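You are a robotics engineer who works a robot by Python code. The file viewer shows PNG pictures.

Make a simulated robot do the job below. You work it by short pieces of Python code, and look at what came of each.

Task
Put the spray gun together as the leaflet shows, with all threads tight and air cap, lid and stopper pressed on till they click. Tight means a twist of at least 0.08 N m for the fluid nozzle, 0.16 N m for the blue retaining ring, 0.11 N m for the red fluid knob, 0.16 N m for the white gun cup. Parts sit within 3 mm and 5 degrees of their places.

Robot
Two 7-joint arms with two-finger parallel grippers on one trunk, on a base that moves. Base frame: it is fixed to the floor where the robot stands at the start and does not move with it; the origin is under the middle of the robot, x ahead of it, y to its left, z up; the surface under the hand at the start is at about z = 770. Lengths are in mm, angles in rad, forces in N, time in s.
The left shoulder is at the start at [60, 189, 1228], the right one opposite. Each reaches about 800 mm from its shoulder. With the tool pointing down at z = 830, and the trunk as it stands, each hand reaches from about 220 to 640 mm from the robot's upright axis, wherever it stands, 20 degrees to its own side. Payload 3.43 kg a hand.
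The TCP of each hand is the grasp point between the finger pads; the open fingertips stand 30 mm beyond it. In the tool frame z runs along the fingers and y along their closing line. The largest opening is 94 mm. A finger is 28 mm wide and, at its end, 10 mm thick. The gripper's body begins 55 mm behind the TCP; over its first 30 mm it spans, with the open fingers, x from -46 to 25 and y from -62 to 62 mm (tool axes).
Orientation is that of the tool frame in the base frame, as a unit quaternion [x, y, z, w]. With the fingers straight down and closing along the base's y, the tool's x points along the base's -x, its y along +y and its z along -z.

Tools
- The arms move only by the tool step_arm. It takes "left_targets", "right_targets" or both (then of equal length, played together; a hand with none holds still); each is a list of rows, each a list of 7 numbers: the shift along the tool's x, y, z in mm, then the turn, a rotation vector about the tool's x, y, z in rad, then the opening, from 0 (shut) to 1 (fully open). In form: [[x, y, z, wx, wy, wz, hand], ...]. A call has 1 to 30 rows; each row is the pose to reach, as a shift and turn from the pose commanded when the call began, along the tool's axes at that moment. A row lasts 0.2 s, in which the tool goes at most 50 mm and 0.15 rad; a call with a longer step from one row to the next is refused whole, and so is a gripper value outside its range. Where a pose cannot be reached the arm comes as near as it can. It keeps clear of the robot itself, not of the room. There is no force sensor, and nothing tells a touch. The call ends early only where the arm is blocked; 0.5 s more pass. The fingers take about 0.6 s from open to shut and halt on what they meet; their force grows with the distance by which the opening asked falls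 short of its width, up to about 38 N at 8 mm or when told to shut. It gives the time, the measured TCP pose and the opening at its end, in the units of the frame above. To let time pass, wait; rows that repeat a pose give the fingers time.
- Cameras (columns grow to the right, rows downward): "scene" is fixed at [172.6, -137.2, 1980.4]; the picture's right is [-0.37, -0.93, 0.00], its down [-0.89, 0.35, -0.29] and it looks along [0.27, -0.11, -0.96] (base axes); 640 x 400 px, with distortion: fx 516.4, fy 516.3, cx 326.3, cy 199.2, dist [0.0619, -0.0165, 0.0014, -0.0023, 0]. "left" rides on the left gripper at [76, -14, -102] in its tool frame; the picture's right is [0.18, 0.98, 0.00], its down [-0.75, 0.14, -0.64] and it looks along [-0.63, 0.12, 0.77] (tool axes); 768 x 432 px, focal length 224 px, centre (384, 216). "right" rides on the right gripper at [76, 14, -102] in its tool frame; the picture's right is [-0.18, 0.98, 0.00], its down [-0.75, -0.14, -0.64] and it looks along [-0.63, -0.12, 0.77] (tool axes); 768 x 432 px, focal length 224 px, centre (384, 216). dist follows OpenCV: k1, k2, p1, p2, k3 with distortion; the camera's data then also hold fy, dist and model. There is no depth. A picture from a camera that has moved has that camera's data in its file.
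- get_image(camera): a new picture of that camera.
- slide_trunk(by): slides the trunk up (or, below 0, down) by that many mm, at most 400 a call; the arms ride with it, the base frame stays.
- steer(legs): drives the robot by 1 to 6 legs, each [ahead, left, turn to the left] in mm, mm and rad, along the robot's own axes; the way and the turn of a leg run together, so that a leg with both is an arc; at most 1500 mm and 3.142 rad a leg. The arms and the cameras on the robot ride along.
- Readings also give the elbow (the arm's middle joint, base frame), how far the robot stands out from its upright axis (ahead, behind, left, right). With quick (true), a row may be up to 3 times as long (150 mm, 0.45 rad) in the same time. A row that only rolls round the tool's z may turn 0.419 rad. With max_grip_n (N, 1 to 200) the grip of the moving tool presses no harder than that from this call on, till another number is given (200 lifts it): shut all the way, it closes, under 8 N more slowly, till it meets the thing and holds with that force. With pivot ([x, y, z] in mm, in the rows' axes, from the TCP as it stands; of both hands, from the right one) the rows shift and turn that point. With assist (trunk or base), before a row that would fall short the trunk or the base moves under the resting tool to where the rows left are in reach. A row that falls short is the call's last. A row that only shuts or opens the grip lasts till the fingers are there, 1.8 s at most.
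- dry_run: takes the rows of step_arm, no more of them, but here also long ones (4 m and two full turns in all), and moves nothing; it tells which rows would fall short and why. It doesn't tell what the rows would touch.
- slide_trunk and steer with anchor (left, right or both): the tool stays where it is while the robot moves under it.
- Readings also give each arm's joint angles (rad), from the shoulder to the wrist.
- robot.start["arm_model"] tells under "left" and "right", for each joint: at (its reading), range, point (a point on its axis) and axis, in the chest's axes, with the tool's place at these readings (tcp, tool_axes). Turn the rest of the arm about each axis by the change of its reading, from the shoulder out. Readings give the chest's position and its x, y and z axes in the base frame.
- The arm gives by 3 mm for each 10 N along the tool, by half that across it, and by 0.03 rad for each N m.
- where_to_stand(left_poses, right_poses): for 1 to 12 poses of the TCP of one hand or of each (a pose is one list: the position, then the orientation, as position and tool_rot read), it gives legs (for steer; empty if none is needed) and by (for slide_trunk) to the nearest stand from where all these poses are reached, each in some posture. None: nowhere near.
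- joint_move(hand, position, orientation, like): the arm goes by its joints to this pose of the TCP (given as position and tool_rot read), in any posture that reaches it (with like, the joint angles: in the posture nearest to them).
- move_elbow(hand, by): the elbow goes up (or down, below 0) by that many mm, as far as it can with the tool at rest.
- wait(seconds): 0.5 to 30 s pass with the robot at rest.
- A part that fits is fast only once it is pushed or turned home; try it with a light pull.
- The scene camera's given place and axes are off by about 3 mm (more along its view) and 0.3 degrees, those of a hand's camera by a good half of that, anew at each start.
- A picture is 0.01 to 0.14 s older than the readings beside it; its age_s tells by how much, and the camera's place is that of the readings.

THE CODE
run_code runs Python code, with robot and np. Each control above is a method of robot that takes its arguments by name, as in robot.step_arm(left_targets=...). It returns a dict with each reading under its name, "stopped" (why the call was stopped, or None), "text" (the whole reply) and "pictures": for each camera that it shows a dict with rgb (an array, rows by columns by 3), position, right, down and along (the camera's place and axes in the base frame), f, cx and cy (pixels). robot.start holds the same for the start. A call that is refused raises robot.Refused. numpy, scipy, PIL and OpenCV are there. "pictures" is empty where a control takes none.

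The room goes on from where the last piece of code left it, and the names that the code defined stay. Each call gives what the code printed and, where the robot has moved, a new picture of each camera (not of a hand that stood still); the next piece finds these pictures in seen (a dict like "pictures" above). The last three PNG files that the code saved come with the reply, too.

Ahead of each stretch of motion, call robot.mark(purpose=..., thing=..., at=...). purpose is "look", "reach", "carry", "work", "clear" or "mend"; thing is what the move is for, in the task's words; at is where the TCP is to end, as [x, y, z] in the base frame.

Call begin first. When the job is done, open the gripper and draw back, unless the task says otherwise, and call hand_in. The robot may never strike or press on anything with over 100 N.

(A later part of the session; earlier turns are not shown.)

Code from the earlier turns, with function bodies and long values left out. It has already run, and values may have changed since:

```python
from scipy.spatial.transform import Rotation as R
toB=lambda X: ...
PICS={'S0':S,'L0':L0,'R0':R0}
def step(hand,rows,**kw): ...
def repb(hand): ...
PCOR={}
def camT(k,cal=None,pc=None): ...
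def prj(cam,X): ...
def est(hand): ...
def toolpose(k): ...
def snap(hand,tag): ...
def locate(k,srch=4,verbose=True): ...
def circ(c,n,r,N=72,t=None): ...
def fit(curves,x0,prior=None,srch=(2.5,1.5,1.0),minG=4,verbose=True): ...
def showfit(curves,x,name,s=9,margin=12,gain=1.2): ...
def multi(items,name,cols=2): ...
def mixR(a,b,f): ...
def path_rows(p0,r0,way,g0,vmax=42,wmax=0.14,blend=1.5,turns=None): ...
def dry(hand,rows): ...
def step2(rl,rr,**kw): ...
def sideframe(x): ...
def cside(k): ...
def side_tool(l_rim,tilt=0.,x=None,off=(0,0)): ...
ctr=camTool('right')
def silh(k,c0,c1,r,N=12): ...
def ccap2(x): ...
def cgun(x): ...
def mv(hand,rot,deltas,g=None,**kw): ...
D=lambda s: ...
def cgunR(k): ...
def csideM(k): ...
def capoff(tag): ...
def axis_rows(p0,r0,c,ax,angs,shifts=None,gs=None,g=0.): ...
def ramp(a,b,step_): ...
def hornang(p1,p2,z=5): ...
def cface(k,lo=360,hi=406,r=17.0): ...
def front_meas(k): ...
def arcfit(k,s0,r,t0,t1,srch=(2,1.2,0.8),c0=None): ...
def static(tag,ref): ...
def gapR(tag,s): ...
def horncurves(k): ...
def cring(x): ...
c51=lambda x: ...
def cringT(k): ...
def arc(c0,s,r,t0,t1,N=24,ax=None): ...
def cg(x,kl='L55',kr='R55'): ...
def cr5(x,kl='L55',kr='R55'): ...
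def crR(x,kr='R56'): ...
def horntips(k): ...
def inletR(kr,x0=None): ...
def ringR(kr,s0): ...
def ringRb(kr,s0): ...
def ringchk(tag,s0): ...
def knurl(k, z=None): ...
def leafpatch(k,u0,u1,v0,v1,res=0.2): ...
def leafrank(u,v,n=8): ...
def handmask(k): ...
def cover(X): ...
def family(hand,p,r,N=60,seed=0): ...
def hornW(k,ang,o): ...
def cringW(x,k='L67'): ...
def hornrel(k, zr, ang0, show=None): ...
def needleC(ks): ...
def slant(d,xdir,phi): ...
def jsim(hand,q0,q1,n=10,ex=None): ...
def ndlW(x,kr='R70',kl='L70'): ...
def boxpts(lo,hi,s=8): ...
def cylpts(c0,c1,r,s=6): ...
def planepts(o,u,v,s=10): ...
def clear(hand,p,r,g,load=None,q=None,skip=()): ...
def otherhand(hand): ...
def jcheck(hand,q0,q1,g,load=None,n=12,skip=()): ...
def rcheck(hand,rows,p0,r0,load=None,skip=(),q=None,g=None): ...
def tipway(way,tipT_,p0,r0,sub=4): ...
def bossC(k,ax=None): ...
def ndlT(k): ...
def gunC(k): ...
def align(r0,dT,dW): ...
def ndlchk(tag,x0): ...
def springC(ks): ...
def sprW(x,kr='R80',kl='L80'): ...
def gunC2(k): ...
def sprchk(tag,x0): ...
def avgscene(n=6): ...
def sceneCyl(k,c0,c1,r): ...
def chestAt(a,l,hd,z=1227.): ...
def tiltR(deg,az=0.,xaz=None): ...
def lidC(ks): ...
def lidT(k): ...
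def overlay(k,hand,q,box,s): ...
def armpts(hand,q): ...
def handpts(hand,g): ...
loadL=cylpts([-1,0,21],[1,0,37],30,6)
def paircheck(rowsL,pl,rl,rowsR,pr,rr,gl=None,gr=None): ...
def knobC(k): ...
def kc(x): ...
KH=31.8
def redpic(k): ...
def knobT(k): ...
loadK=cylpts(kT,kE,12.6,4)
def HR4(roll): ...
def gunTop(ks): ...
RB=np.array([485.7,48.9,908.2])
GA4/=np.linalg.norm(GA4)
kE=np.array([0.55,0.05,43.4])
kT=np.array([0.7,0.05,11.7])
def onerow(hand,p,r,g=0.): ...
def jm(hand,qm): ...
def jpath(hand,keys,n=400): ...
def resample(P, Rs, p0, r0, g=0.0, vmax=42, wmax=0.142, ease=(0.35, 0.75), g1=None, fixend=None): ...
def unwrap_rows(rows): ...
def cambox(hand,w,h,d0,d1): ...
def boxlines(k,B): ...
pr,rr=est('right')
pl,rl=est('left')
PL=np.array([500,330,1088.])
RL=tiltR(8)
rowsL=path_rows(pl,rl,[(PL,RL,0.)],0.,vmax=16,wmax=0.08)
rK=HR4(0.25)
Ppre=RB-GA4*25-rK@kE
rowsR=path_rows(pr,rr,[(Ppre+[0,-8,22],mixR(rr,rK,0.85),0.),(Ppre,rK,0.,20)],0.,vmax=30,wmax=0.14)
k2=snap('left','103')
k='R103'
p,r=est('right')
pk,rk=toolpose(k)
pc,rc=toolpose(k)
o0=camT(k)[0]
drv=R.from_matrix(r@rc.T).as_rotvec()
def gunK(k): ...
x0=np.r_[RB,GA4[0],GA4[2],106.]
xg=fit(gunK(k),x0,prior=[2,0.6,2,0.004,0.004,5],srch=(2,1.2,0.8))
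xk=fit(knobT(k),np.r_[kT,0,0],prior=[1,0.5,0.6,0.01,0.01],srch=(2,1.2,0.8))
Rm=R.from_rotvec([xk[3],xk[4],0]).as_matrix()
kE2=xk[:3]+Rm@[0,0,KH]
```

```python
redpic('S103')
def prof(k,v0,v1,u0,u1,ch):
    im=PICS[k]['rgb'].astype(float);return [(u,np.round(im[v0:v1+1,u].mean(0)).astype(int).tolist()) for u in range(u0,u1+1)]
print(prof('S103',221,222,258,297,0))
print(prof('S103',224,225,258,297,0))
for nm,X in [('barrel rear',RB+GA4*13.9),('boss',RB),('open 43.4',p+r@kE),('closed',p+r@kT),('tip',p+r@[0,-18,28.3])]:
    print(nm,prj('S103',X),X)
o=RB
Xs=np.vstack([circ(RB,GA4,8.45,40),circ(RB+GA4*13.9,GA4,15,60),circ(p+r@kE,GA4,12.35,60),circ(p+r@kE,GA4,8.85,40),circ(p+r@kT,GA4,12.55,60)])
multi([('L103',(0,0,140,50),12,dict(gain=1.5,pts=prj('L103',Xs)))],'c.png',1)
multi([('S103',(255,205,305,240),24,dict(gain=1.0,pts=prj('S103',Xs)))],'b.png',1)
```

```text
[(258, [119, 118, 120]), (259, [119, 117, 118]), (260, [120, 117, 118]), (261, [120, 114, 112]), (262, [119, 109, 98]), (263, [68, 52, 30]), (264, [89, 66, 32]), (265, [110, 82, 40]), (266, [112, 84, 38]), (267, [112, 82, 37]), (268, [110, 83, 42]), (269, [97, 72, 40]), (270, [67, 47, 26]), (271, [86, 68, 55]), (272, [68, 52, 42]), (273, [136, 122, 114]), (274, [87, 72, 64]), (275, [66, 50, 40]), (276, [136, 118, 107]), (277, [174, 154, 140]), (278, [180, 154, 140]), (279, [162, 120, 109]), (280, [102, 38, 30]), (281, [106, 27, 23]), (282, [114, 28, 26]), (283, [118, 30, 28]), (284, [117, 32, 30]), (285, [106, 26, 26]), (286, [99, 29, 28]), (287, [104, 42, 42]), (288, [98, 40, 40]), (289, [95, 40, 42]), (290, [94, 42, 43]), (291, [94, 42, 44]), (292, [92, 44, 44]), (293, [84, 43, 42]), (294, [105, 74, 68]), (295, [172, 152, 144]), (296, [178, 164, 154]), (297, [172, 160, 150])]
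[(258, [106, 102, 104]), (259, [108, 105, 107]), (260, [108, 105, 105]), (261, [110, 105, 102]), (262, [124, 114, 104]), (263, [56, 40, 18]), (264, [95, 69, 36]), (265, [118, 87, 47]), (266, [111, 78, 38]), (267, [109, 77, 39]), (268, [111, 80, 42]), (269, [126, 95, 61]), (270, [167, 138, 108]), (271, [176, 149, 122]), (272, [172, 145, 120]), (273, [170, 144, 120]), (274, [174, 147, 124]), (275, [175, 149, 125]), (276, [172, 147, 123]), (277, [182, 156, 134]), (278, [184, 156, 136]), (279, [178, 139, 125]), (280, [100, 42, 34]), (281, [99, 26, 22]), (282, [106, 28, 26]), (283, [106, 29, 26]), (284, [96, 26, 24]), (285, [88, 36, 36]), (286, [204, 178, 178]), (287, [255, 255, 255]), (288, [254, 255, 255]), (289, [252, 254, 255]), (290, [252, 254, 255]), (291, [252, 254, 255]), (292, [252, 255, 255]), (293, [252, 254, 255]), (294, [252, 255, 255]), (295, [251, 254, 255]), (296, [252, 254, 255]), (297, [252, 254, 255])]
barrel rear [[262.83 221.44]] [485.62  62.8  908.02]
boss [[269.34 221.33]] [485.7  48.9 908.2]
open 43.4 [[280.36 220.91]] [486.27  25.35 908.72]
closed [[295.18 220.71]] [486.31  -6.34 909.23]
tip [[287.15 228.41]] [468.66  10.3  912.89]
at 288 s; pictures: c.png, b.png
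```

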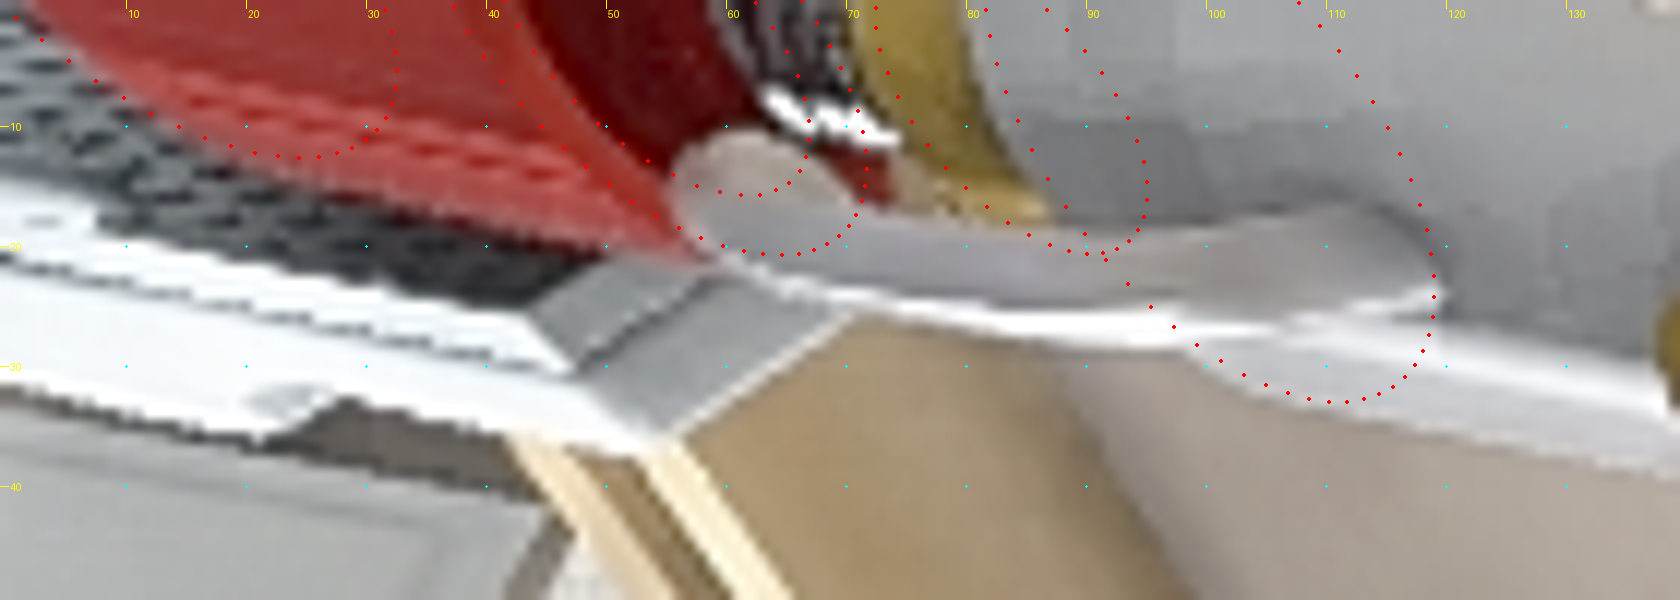

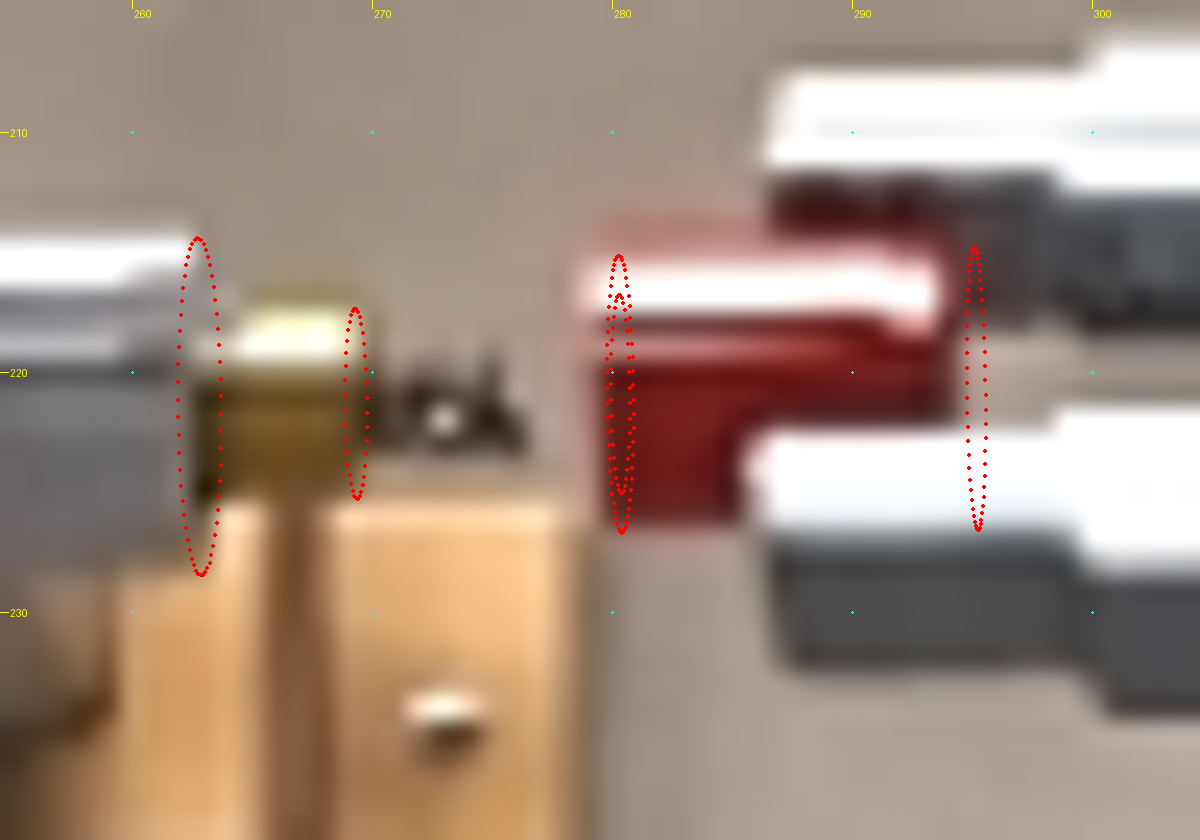

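```python
p,r=est('right')
d=r@np.array([-0.45,-1.6,0])
robot.mark(purpose='carry',thing='red fluid knob',at=list(map(float,toB(p+d+GA4*19))))
mv('right',r,[d*0.8+GA4*6,d+GA4*15,d+GA4*19])
repb('right')
def setpose(k):
    h=PICS[k]['hand'];p,r=est(h);PCOR.pop(k,None);pc,rc=toolpose(k);o0=camT(k)[0]
    drv=R.from_matrix(r@rc.T).as_rotvec();PCOR[k]=np.r_[p-pc+np.cross(drv,o0-pc),drv];return p,r
k=snap('right','104');p,r=setpose(k)
k2=static('104','L103')
PICS['S104']=avgscene(8)
multi([('R104',(330,90,430,220),6.5,dict(gain=1.4)),('L104',(0,0,140,50),7,dict(gain=1.5))],'a.png',2)
multi([('S104',(255,205,305,240),24,dict(gain=1.0))],'b.png',1)
```

```text
right T [483.24   0.7  907.94] rd [484.67   1.18 907.4 ] z [0.0012, 0.9999, -0.012] x [0.2496, 0.0113, 0.9683] w 24.7 q [0.518, 1.333, 0.565, 1.241, -2.093, -1.559, -2.887] t 288.7
at 289 s; pictures: scene, right, a.png, b.png
```

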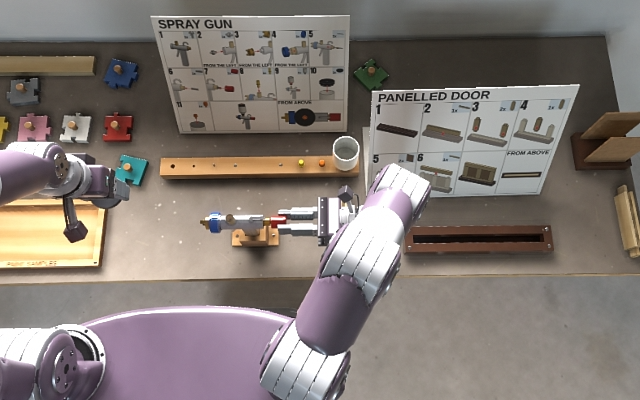

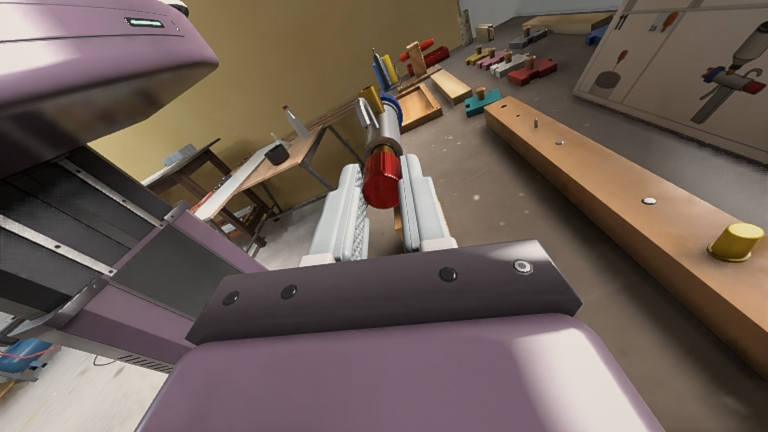

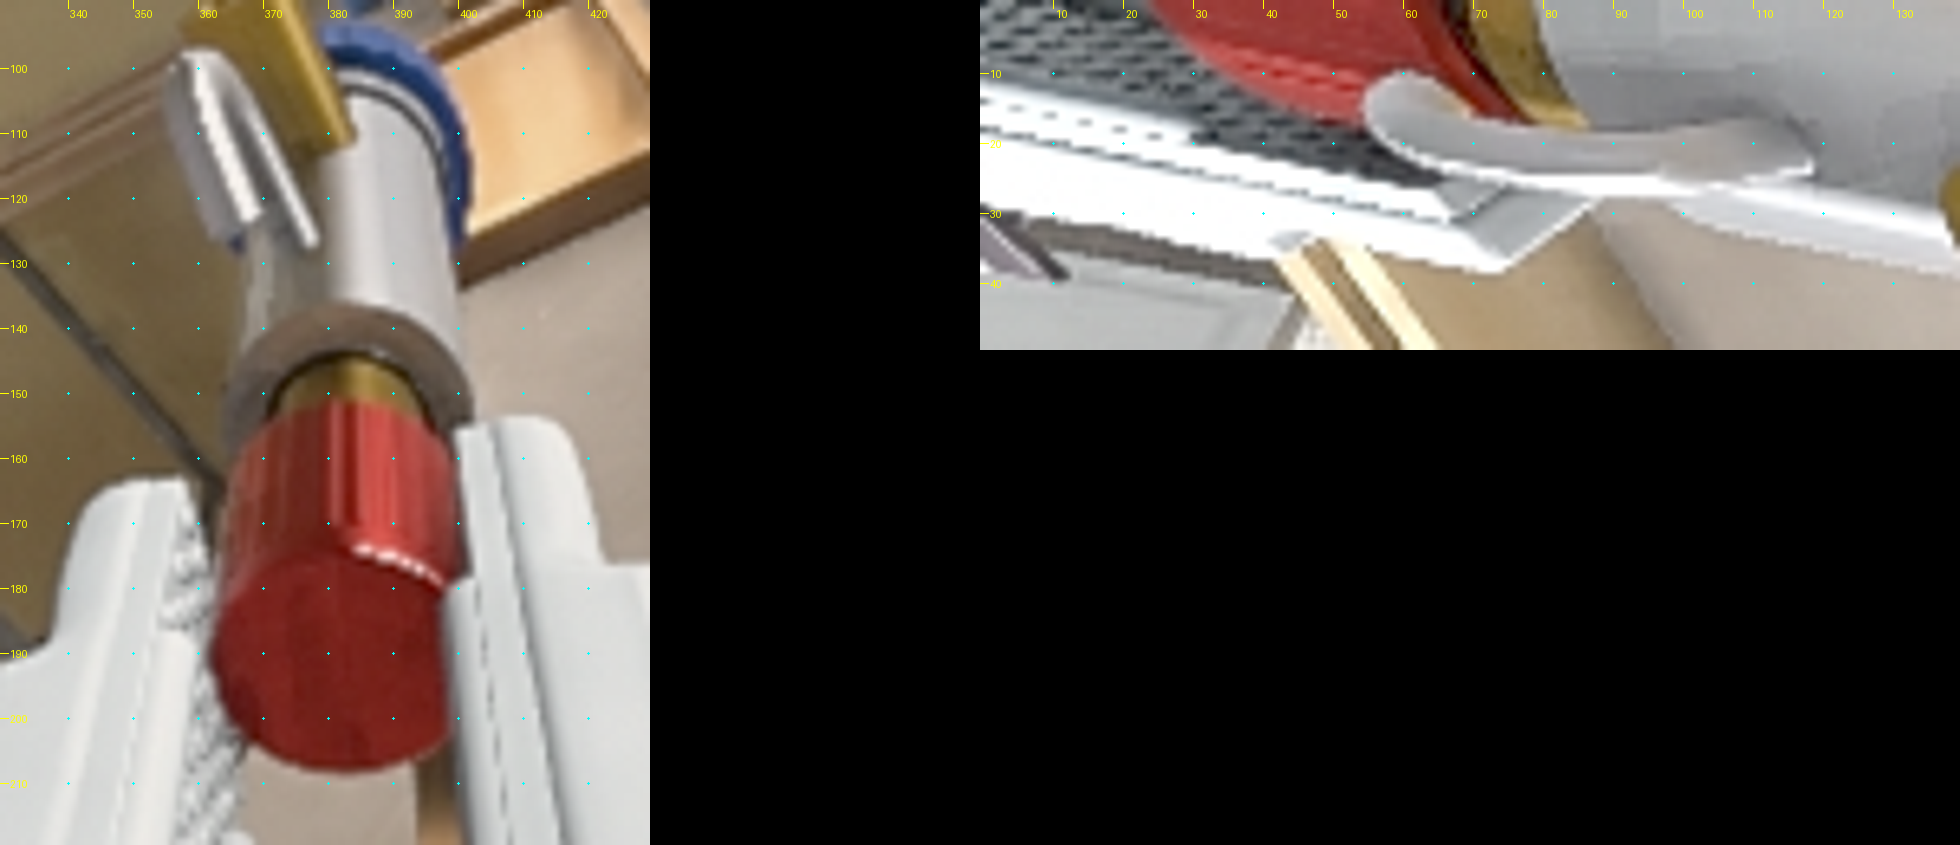

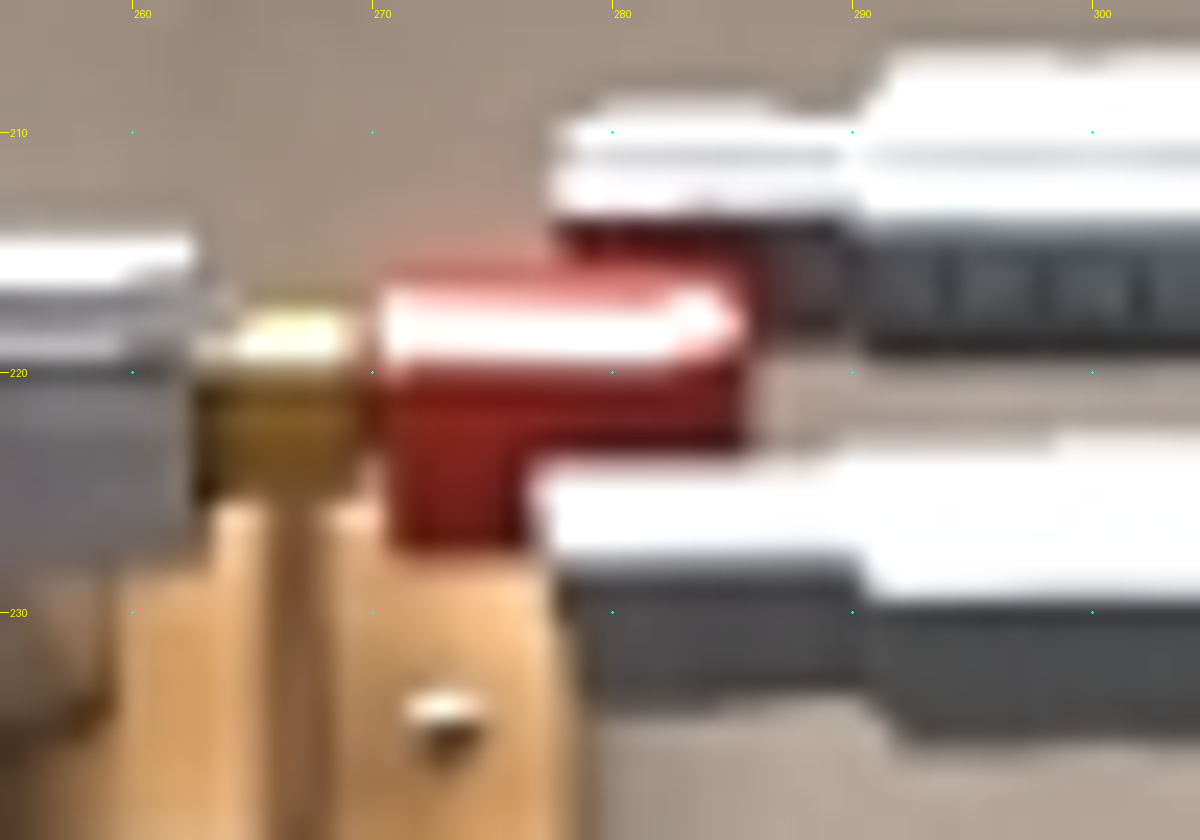

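```python
k='R104'
def gunK2(k,vmax=152):
    def c(x):
        o=np.array(x[:3]);a=np.array([x[3],1,x[4]]);a/=np.linalg.norm(a)
        Xr=circ(o+a*x[5],a,21.3,90);u,v=prj(k,Xr).T
        Xb=circ(o+a*13.9,a,15,60);ub,vb=prj(k,Xb).T
        X1=circ(o+a*13.9,a,8.45,48);u1,v1=prj(k,X1).T
        s=silh(k,o+a*18,o+a*95,15,24)
        return [(k,None,X1,v1<vmax),(k,None,Xr,(u>381)&(v<122)),(k,None,s[0]),(k,None,s[1]),(k,None,Xb,(vb<vmax+2))]
    return c
for kk in ('R103','R104'):
    pp,rp=toolpose(kk)
    x=fit(gunK2(kk,146 if kk=='R103' else 152),np.r_[484.4,48.4,908.05,-0.004,-0.017,109],prior=[2,0.15,2,0.004,0.004,1],srch=(2,1.2,0.8))
    print(kk,'boss in tool',rp.T@(x[:3]-pp))
showfit(gunK2(k),x,'a.png',s=10)
print(prof('S104',221,222,266,289,0))
p,r=toolpose('R104')
Xs=np.vstack([circ(RB,GA4,8.45,40),circ(RB+GA4*13.9,GA4,15,60),circ(p+r@kE,GA4,12.35,60),circ(p+r@kE,GA4,8.85,40),circ(p+r@kT,GA4,12.55,60)])
multi([('L104',(20,0,120,40),16,dict(gain=1.5,pts=prj('L104',Xs)))],'c.png',1)
```

```text
fit [484.43  48.4  908.08  -0.    -0.02 109.21] n [22, 29, 22, 19, 29] rms px 0.23 sd [0.06 0.15 0.08 0.   0.   0.81]
R103 boss in tool [-0.28 -1.63 66.45]
fit [484.81  48.41 907.94  -0.    -0.02 109.26] n [18, 27, 22, 16, 26] rms px 0.21 sd [0.06 0.15 0.08 0.   0.   0.86]
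R104 boss in tool [ 1.05  0.59 47.47]
[(266, [119, 85, 39]), (267, [120, 84, 38]), (268, [122, 83, 42]), (269, [110, 66, 34]), (270, [96, 38, 16]), (271, [118, 44, 29]), (272, [122, 38, 26]), (273, [125, 35, 26]), (274, [126, 34, 27]), (275, [126, 34, 28]), (276, [124, 32, 30]), (277, [121, 34, 30]), (278, [118, 34, 31]), (279, [114, 34, 32]), (280, [110, 34, 32]), (281, [109, 34, 34]), (282, [109, 34, 33]), (283, [108, 34, 32]), (284, [101, 34, 32]), (285, [96, 44, 40]), (286, [149, 114, 107]), (287, [181, 158, 148]), (288, [173, 154, 142]), (289, [170, 154, 143])]
at 289 s; pictures: a.png, c.png
```

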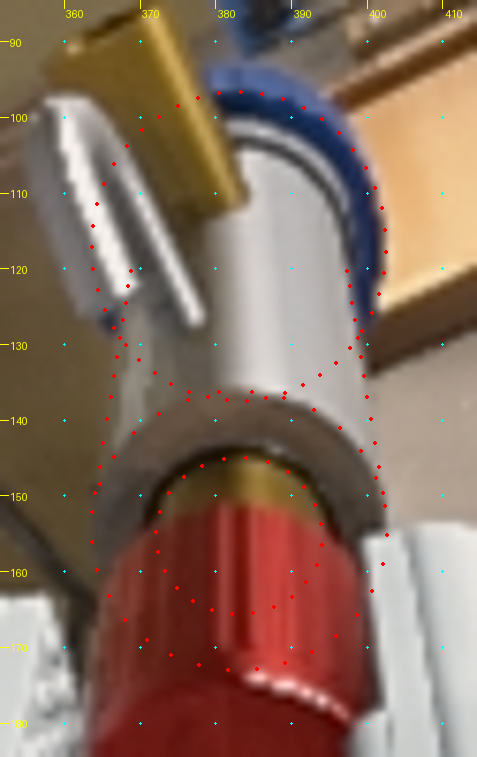

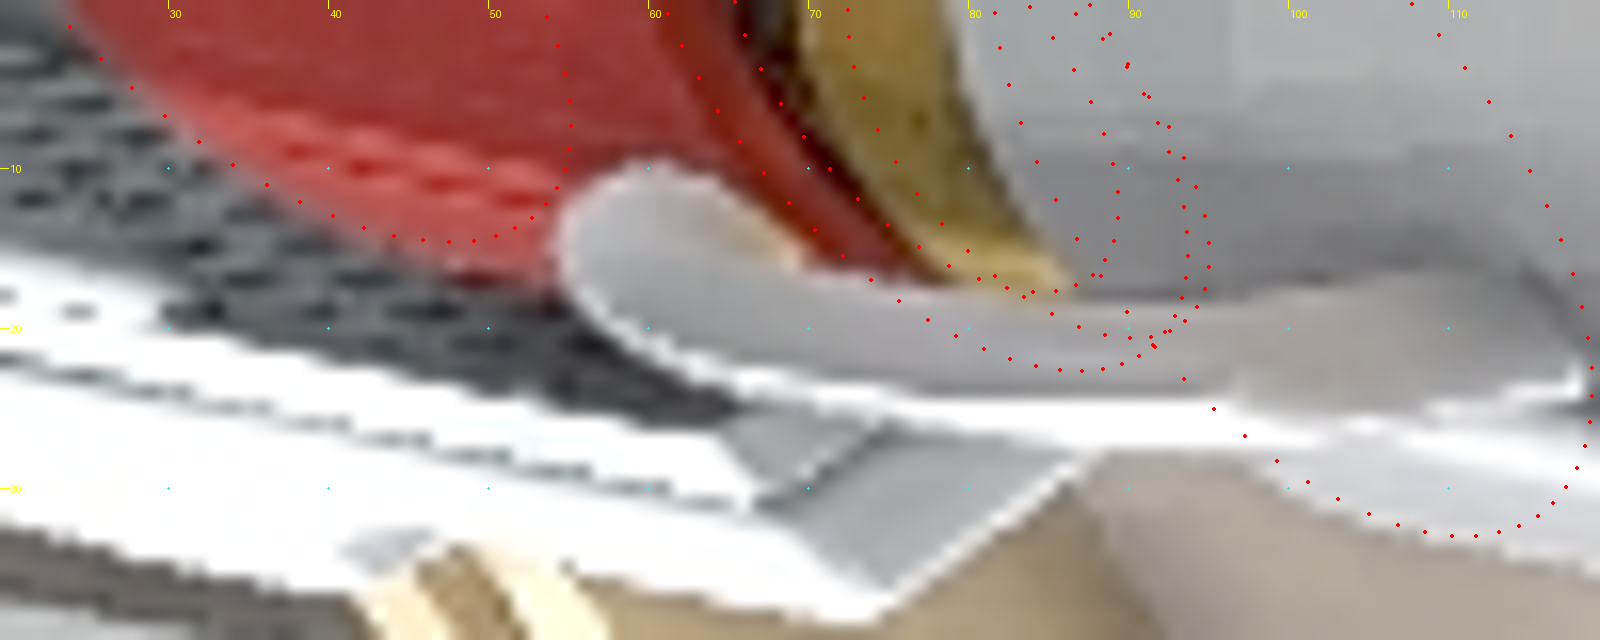

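```python
p,r=est('right')
d=r@np.array([0.65,0.5,0])
robot.mark(purpose='carry',thing='red fluid knob',at=list(map(float,toB(p+d+GA4*8))))
mv('right',r,[d+GA4*1.5,d+GA4*4,d+GA4*6,d+GA4*8])
repb('right')
k=snap('right','105');p,r=setpose(k)
k2=snap('left','105');locate(k2)
PICS['S105']=avgscene(6)
x=fit(gunK2(k,153),np.r_[484.8,48.4,907.95,-0.004,-0.017,109],prior=[2,1.5,2,0.004,0.004,1],srch=(2,1.2,0.8))
print('boss in tool',r.T@(x[:3]-p))
multi([('R105',(330,90,430,220),6.5,dict(gain=1.4)),('L105',(0,0,140,50),6.5,dict(gain=1.5))],'a.png',2)
multi([('S105',(255,205,305,240),20,dict(gain=1.0))],'b.png',1)
```

```text
right T [484.09   4.29 907.28] rd [483.63   3.89 908.3 ] z [-0.0032, 0.9999, -0.0109] x [0.2477, 0.0114, 0.9688] w 24.7 q [0.503, 1.339, 0.525, 1.293, -2.079, -1.548, -2.902] t 289.8
L105 n 22 ok 19 med 0.1 cor [ 0.19  0.16 -0.35] [ 1.88 -0.82  1.57] tool [ 499.33  330.46 1087.66] [0.1359, -0.0016, -0.9907]
fit [484.19  50.27 907.06  -0.    -0.02 109.58] n [13, 26, 22, 17, 24] rms px 0.27 sd [0.15 0.81 0.3  0.   0.   0.93]
boss in tool [-0.09  0.48 46.18]
at 290 s; pictures: scene, right, a.png, b.png
```

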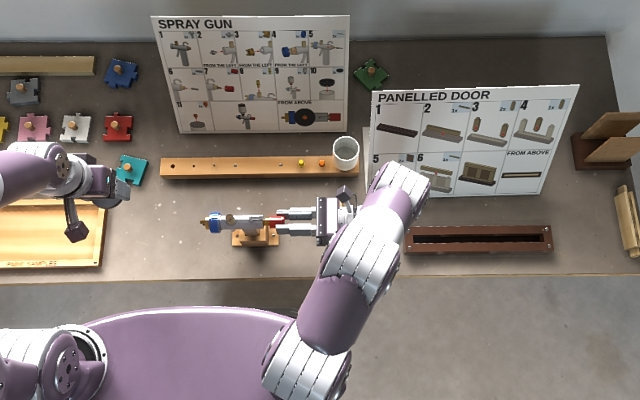

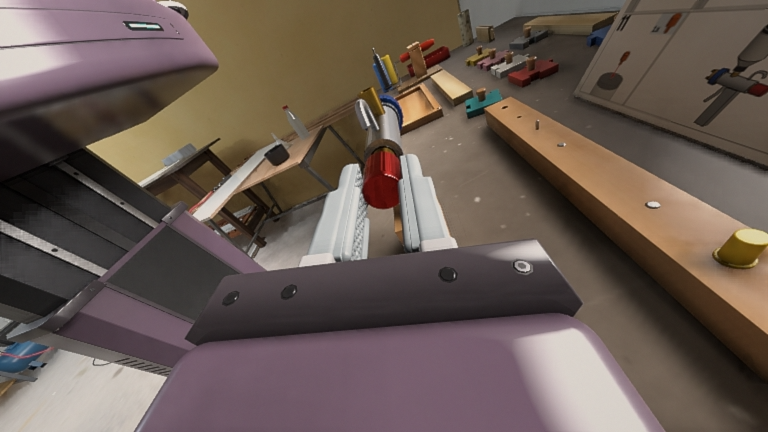

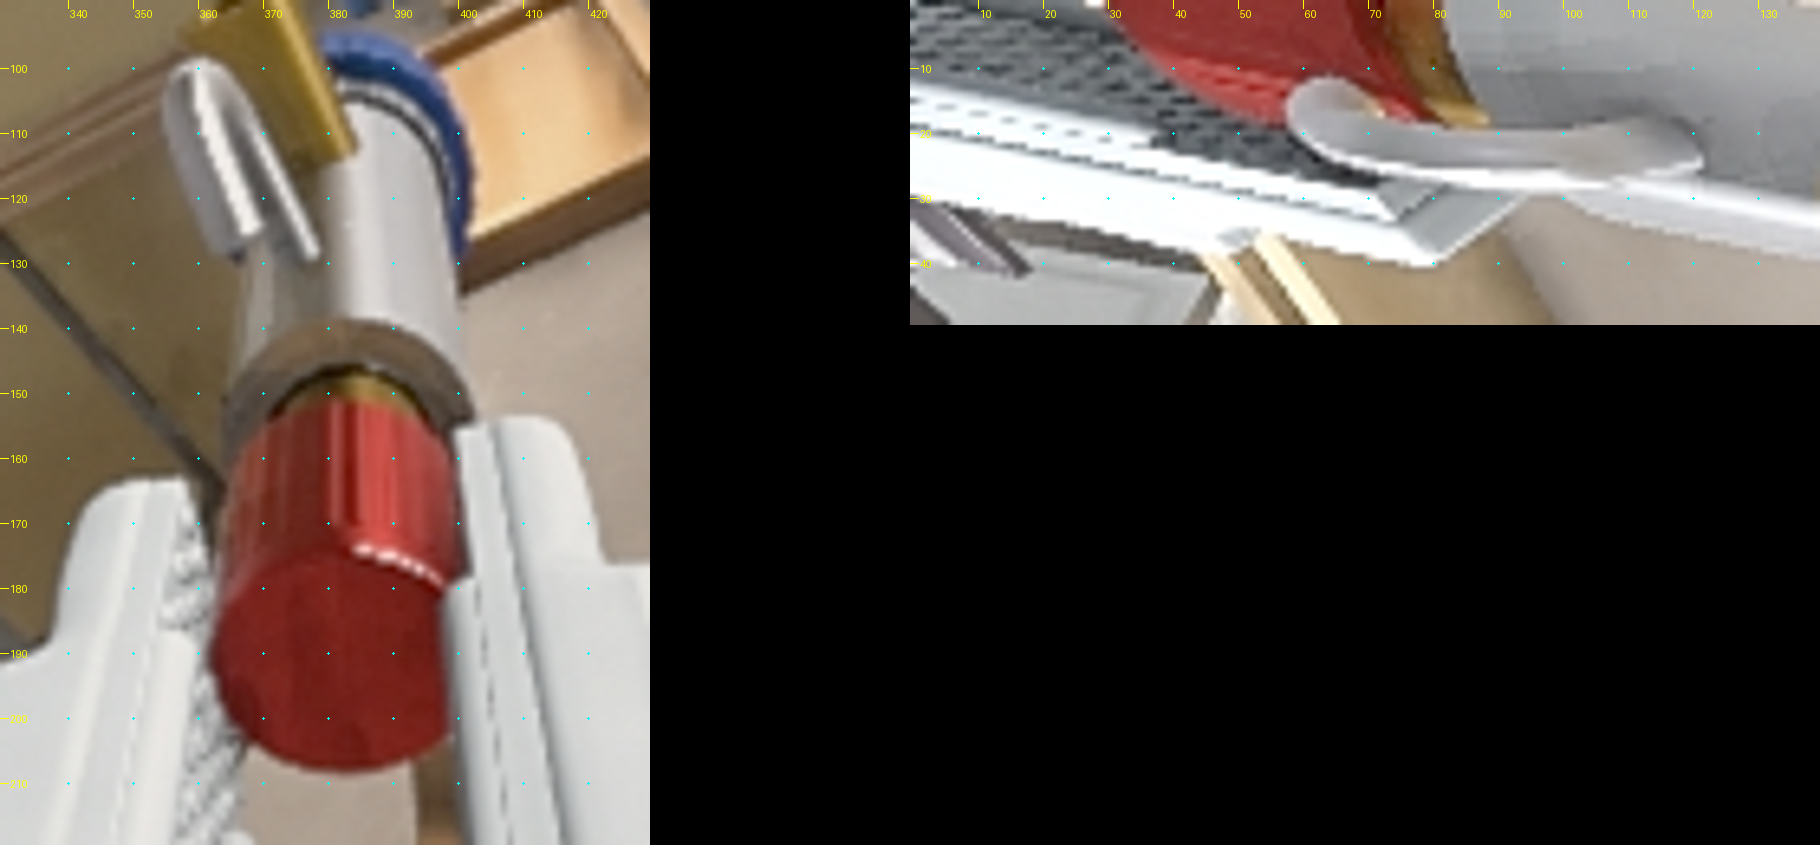

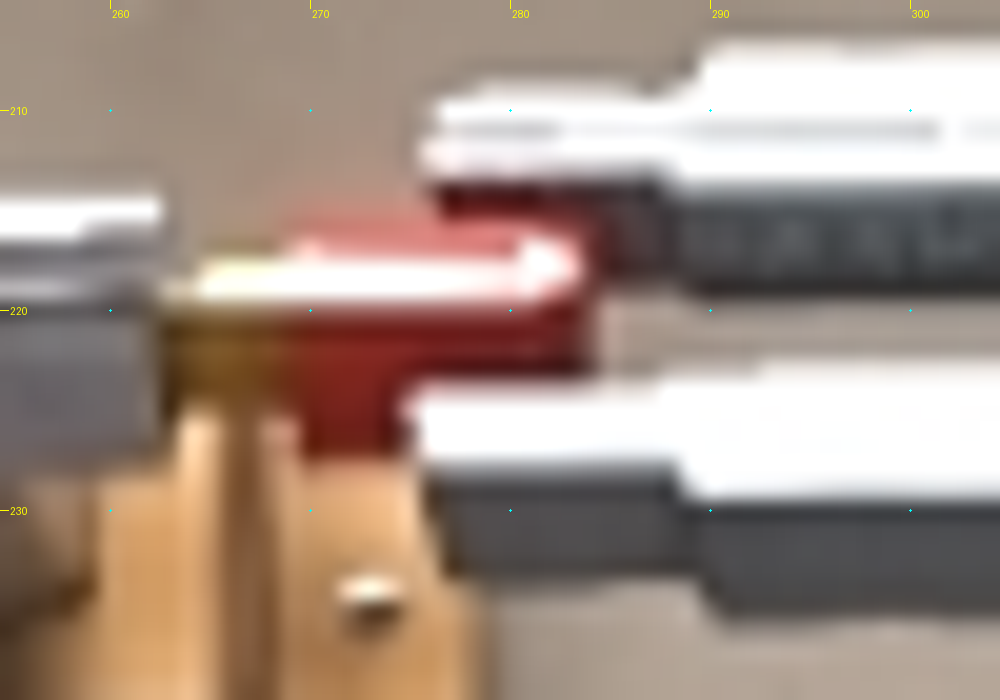

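```python
ims=[robot.get_image(camera='right')['pictures']['right']['rgb'].astype(float) for i in range(5)]
PICS['R105']['rgb']=np.mean(ims,0).round().astype(np.uint8)
k='R105';redpic(k);p,r=toolpose(k)
rgb=PICS[k]['rgb'].astype(float)
# chroma picture: red against brass and grey
ch=np.clip((rgb[...,0]-rgb[...,1])/(rgb[...,0]+rgb[...,1]+10)*500,0,255).astype(np.uint8)
PICS[k+'c']=dict(PICS[k],rgb=np.dstack([ch]*3))
ga=r.T@np.array([-0.004,1,-0.017]);ga/=np.linalg.norm(ga)
for z0 in (43.4,44.4,45.4):
    def cb(x):
        o=np.array([x[0],x[1],z0]);a=ga
        Xb=circ(o+a*13.9,a,x[2],60);ub,vb=prj(ctr,Xb).T
        X1=circ(o+a*13.9,a,8.9,48);u1,v1=prj(ctr,X1).T
        s=silh(ctr,o+a*18,o+a*60,x[2],24)
        return [(k,ctr,s[0]),(k,ctr,s[1]),(k,ctr,Xb,(vb<154))]
    xb=fit(cb,[1,0.6,15],prior=[2,2,0.2],srch=(2,1.2,0.8))
    def ck(x):
        o=np.array([x[0],x[1],z0]);a=np.array([0,0,1.])
        X=circ(o,a,x[2],90);u,v=prj(ctr,X).T
        X2=circ(o-a*31.8+[x[3],x[4],0],a,x[2]+0.2,60);u2,v2=prj(ctr,X2).T
        s=silh(ctr,o-a*2,o-a*20,x[2]+0.1,14)
        return [(k+'r',ctr,X,v<162),(k+'r',ctr,X2,(v2>v2.mean()+3)&(u2<397)),(k+'r',ctr,s[0],prj(ctr,s[0])[:,0]<380),(k+'r',ctr,s[1],prj(ctr,s[1])[:,0]<380)]
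    xk=fit(ck,[0.5,0.1,12.35,0,0],prior=[2,2,0.2,0.5,0.5],srch=(2,1.2,0.8))
    print(z0,'offset',xb[:2]-xk[:2])
showfit(cb,xb,'a.png',s=14);showfit(ck,xk,'b.png',s=12)
multi([(k,(355,130,410,180),18,dict(gain=1.8))],'c.png',1)
```

```text
fit [ 1.99  1.21 14.  ] n [19, 22, 26] rms px 0.37 sd [0.12 0.05 0.07]
fit [ 0.45  0.16 12.48  0.74  0.39] n [35, 21, 14, 0] rms px 0.12 sd [0.11 0.05 0.08 0.2  0.1 ]
43.4 offset [1.54 1.06]
fit [ 1.53  1.13 14.09] n [19, 22, 26] rms px 0.36 sd [0.13 0.05 0.07]
fit [-0.07  0.05 12.57  0.58  0.37] n [35, 21, 14, 0] rms px 0.11 sd [0.11 0.05 0.08 0.2  0.1 ]
44.4 offset [1.6  1.08]
fit [ 1.05  1.06 14.18] n [18, 22, 25] rms px 0.35 sd [0.13 0.05 0.07]
fit [-0.58 -0.05 12.65  0.4   0.33] n [35, 21, 14, 0] rms px 0.12 sd [0.11 0.05 0.08 0.2  0.1 ]
45.4 offset [1.63 1.11]
at 290 s; pictures: a.png, b.png, c.png
```

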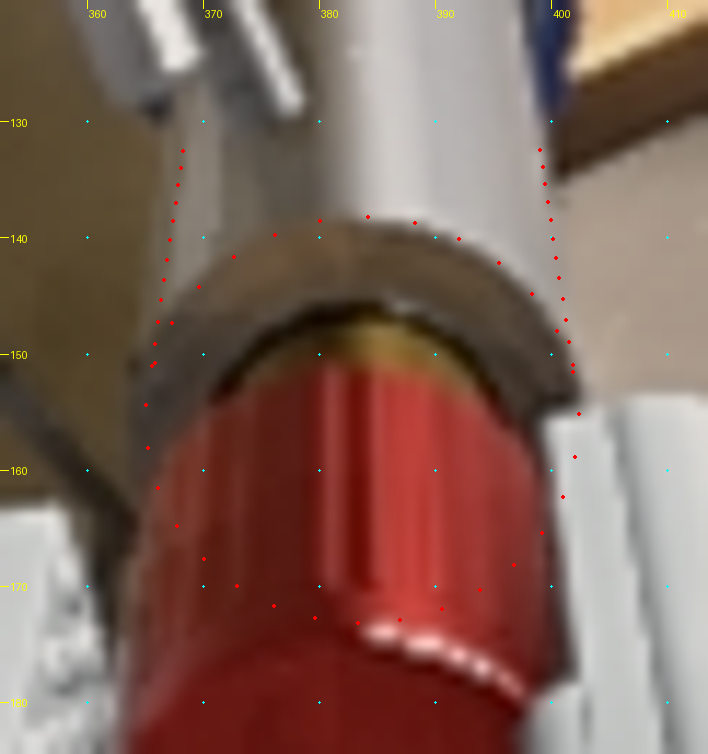

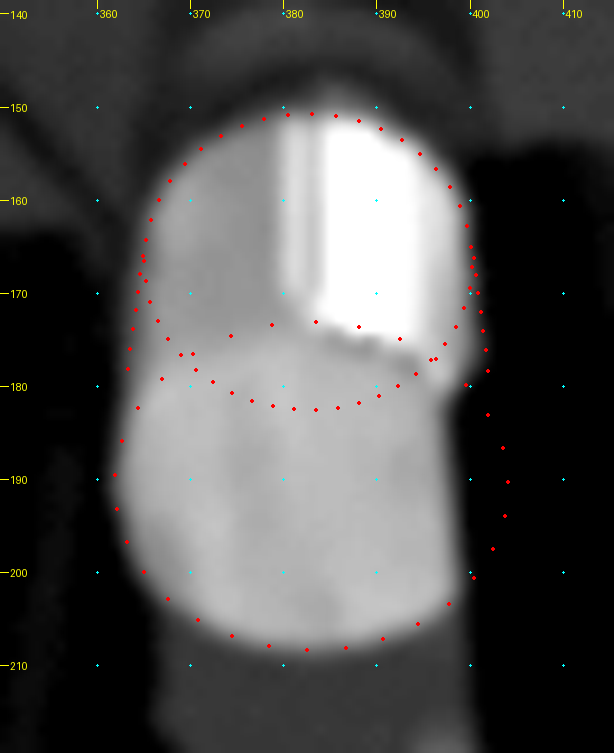

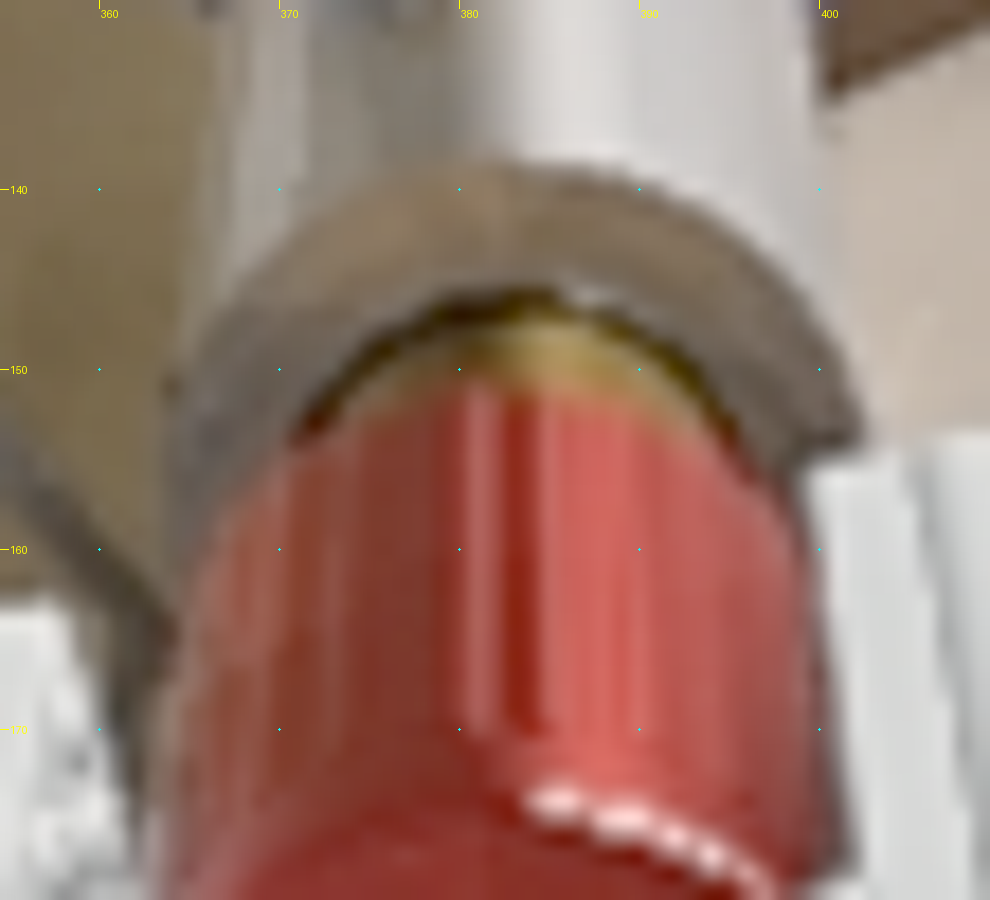

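```python
yel=np.clip(128+(rgb[...,0]+rgb[...,1]-2*rgb[...,2])/(rgb.sum(2)+30)*400,0,255).astype(np.uint8)
PICS[k+'y']=dict(PICS[k],rgb=np.dstack([yel]*3))
for z0 in (43.4,44.4):
    def cb(x):
        o=np.array([x[0],x[1],z0]);a=ga
        Xb=circ(o+a*13.9,a,x[2],90);ub,vb=prj(ctr,Xb).T
        X1=circ(o+a*13.9,a,x[3],64);u1,v1=prj(ctr,X1).T
        s=silh(ctr,o+a*14,o+a*60,x[2],24);s=sorted(s,key=lambda X:prj(ctr,X)[0,0])
        return [(k+'y',ctr,s[0]),(k+'y',ctr,Xb,(vb<157)&(ub<368)),(k,ctr,Xb,(vb<154)&(ub>381)),(k,ctr,X1,v1<153)]
    xb=fit(cb,[1,0.6,15,9.2],prior=[2,2,0.3,0.5],srch=(1.5,1.0,0.7))
    print(z0,xb)
showfit(cb,xb,'a.png',s=14)
```

```text
fit [ 0.94  0.58 15.04  8.64] n [24, 8, 21, 14] rms px 0.21 sd [0.13 0.04 0.08 0.11]
43.4 [ 0.94  0.58 15.04  8.64]
fit [ 0.81  0.41 14.95  9.4 ] n [24, 9, 21, 21] rms px 0.26 sd [0.15 0.04 0.08 0.14]
44.4 [ 0.81  0.41 14.95  9.4 ]
at 290 s; pictures: a.png
```

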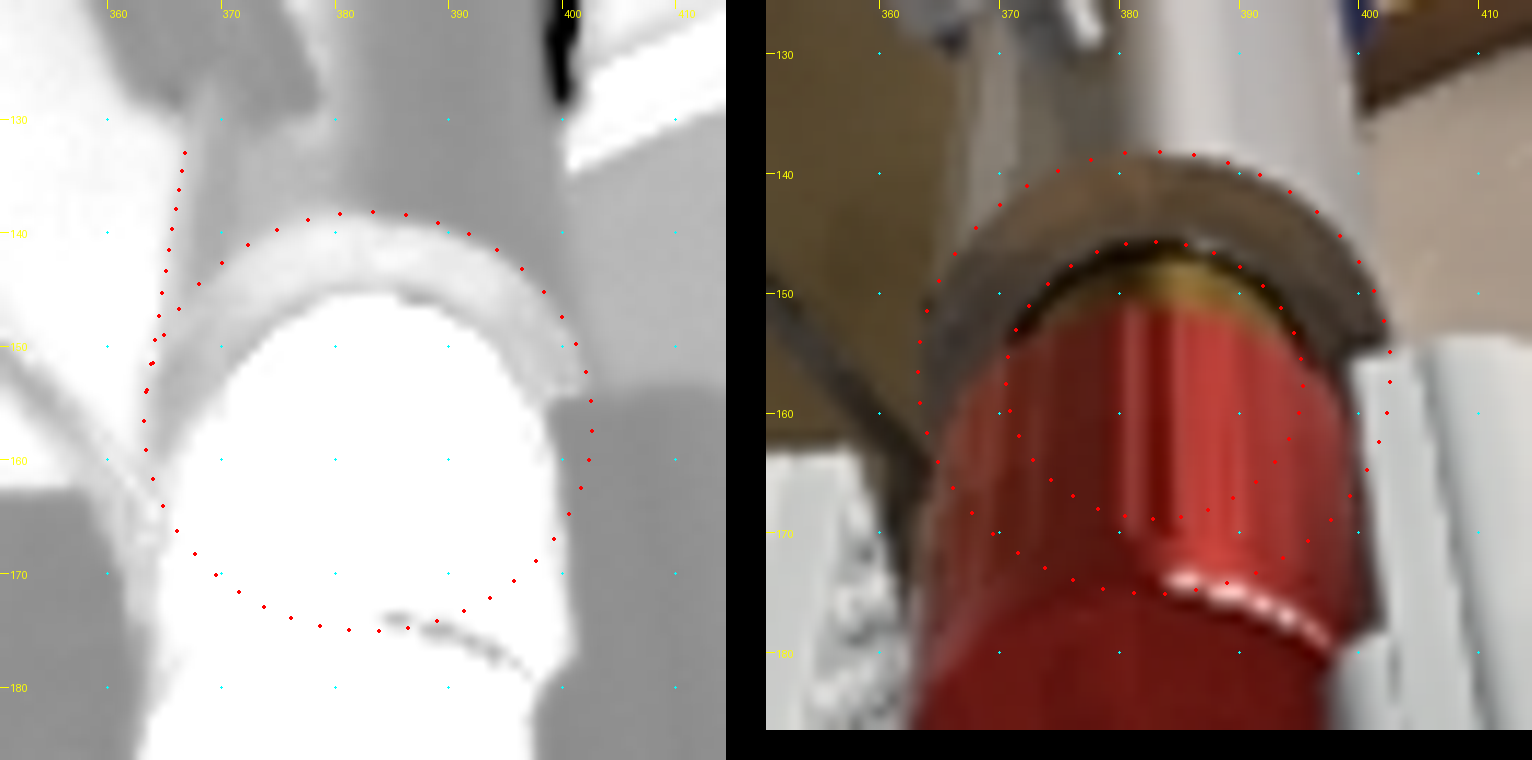

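```python
p,r=est('right')
robot.mark(purpose='carry',thing='red fluid knob',at=list(map(float,toB(p+GA4*4.7))))
step('right',[[0.3,0.2,-3,0,0,0,0],[0.8,0.5,-3,0,0,0,0],[1.3,0.8,-2.8,0,0,0,0],[1.5,0.9,-2.0,0,0,0,0],[1.1,0.6,0,0,0,0,0]])
repb('right')
k=snap('right','106');p,r=setpose(k)
PICS['S106']=avgscene(4)
multi([('R106',(340,110,420,215),8,dict(gain=1.6)),('S106',(255,205,305,240),18,dict(gain=1.0))],'a.png',2)
```

```text
right T [486.26   8.98 909.98] rd [485.83   8.79 909.6 ] z [-0.0049, 0.9999, -0.0116] x [0.2494, 0.0124, 0.9683] w 25.0 q [0.494, 1.333, 0.529, 1.295, -2.07, -1.55, -2.902] t 291.0
at 291 s; pictures: scene, right, a.png
```

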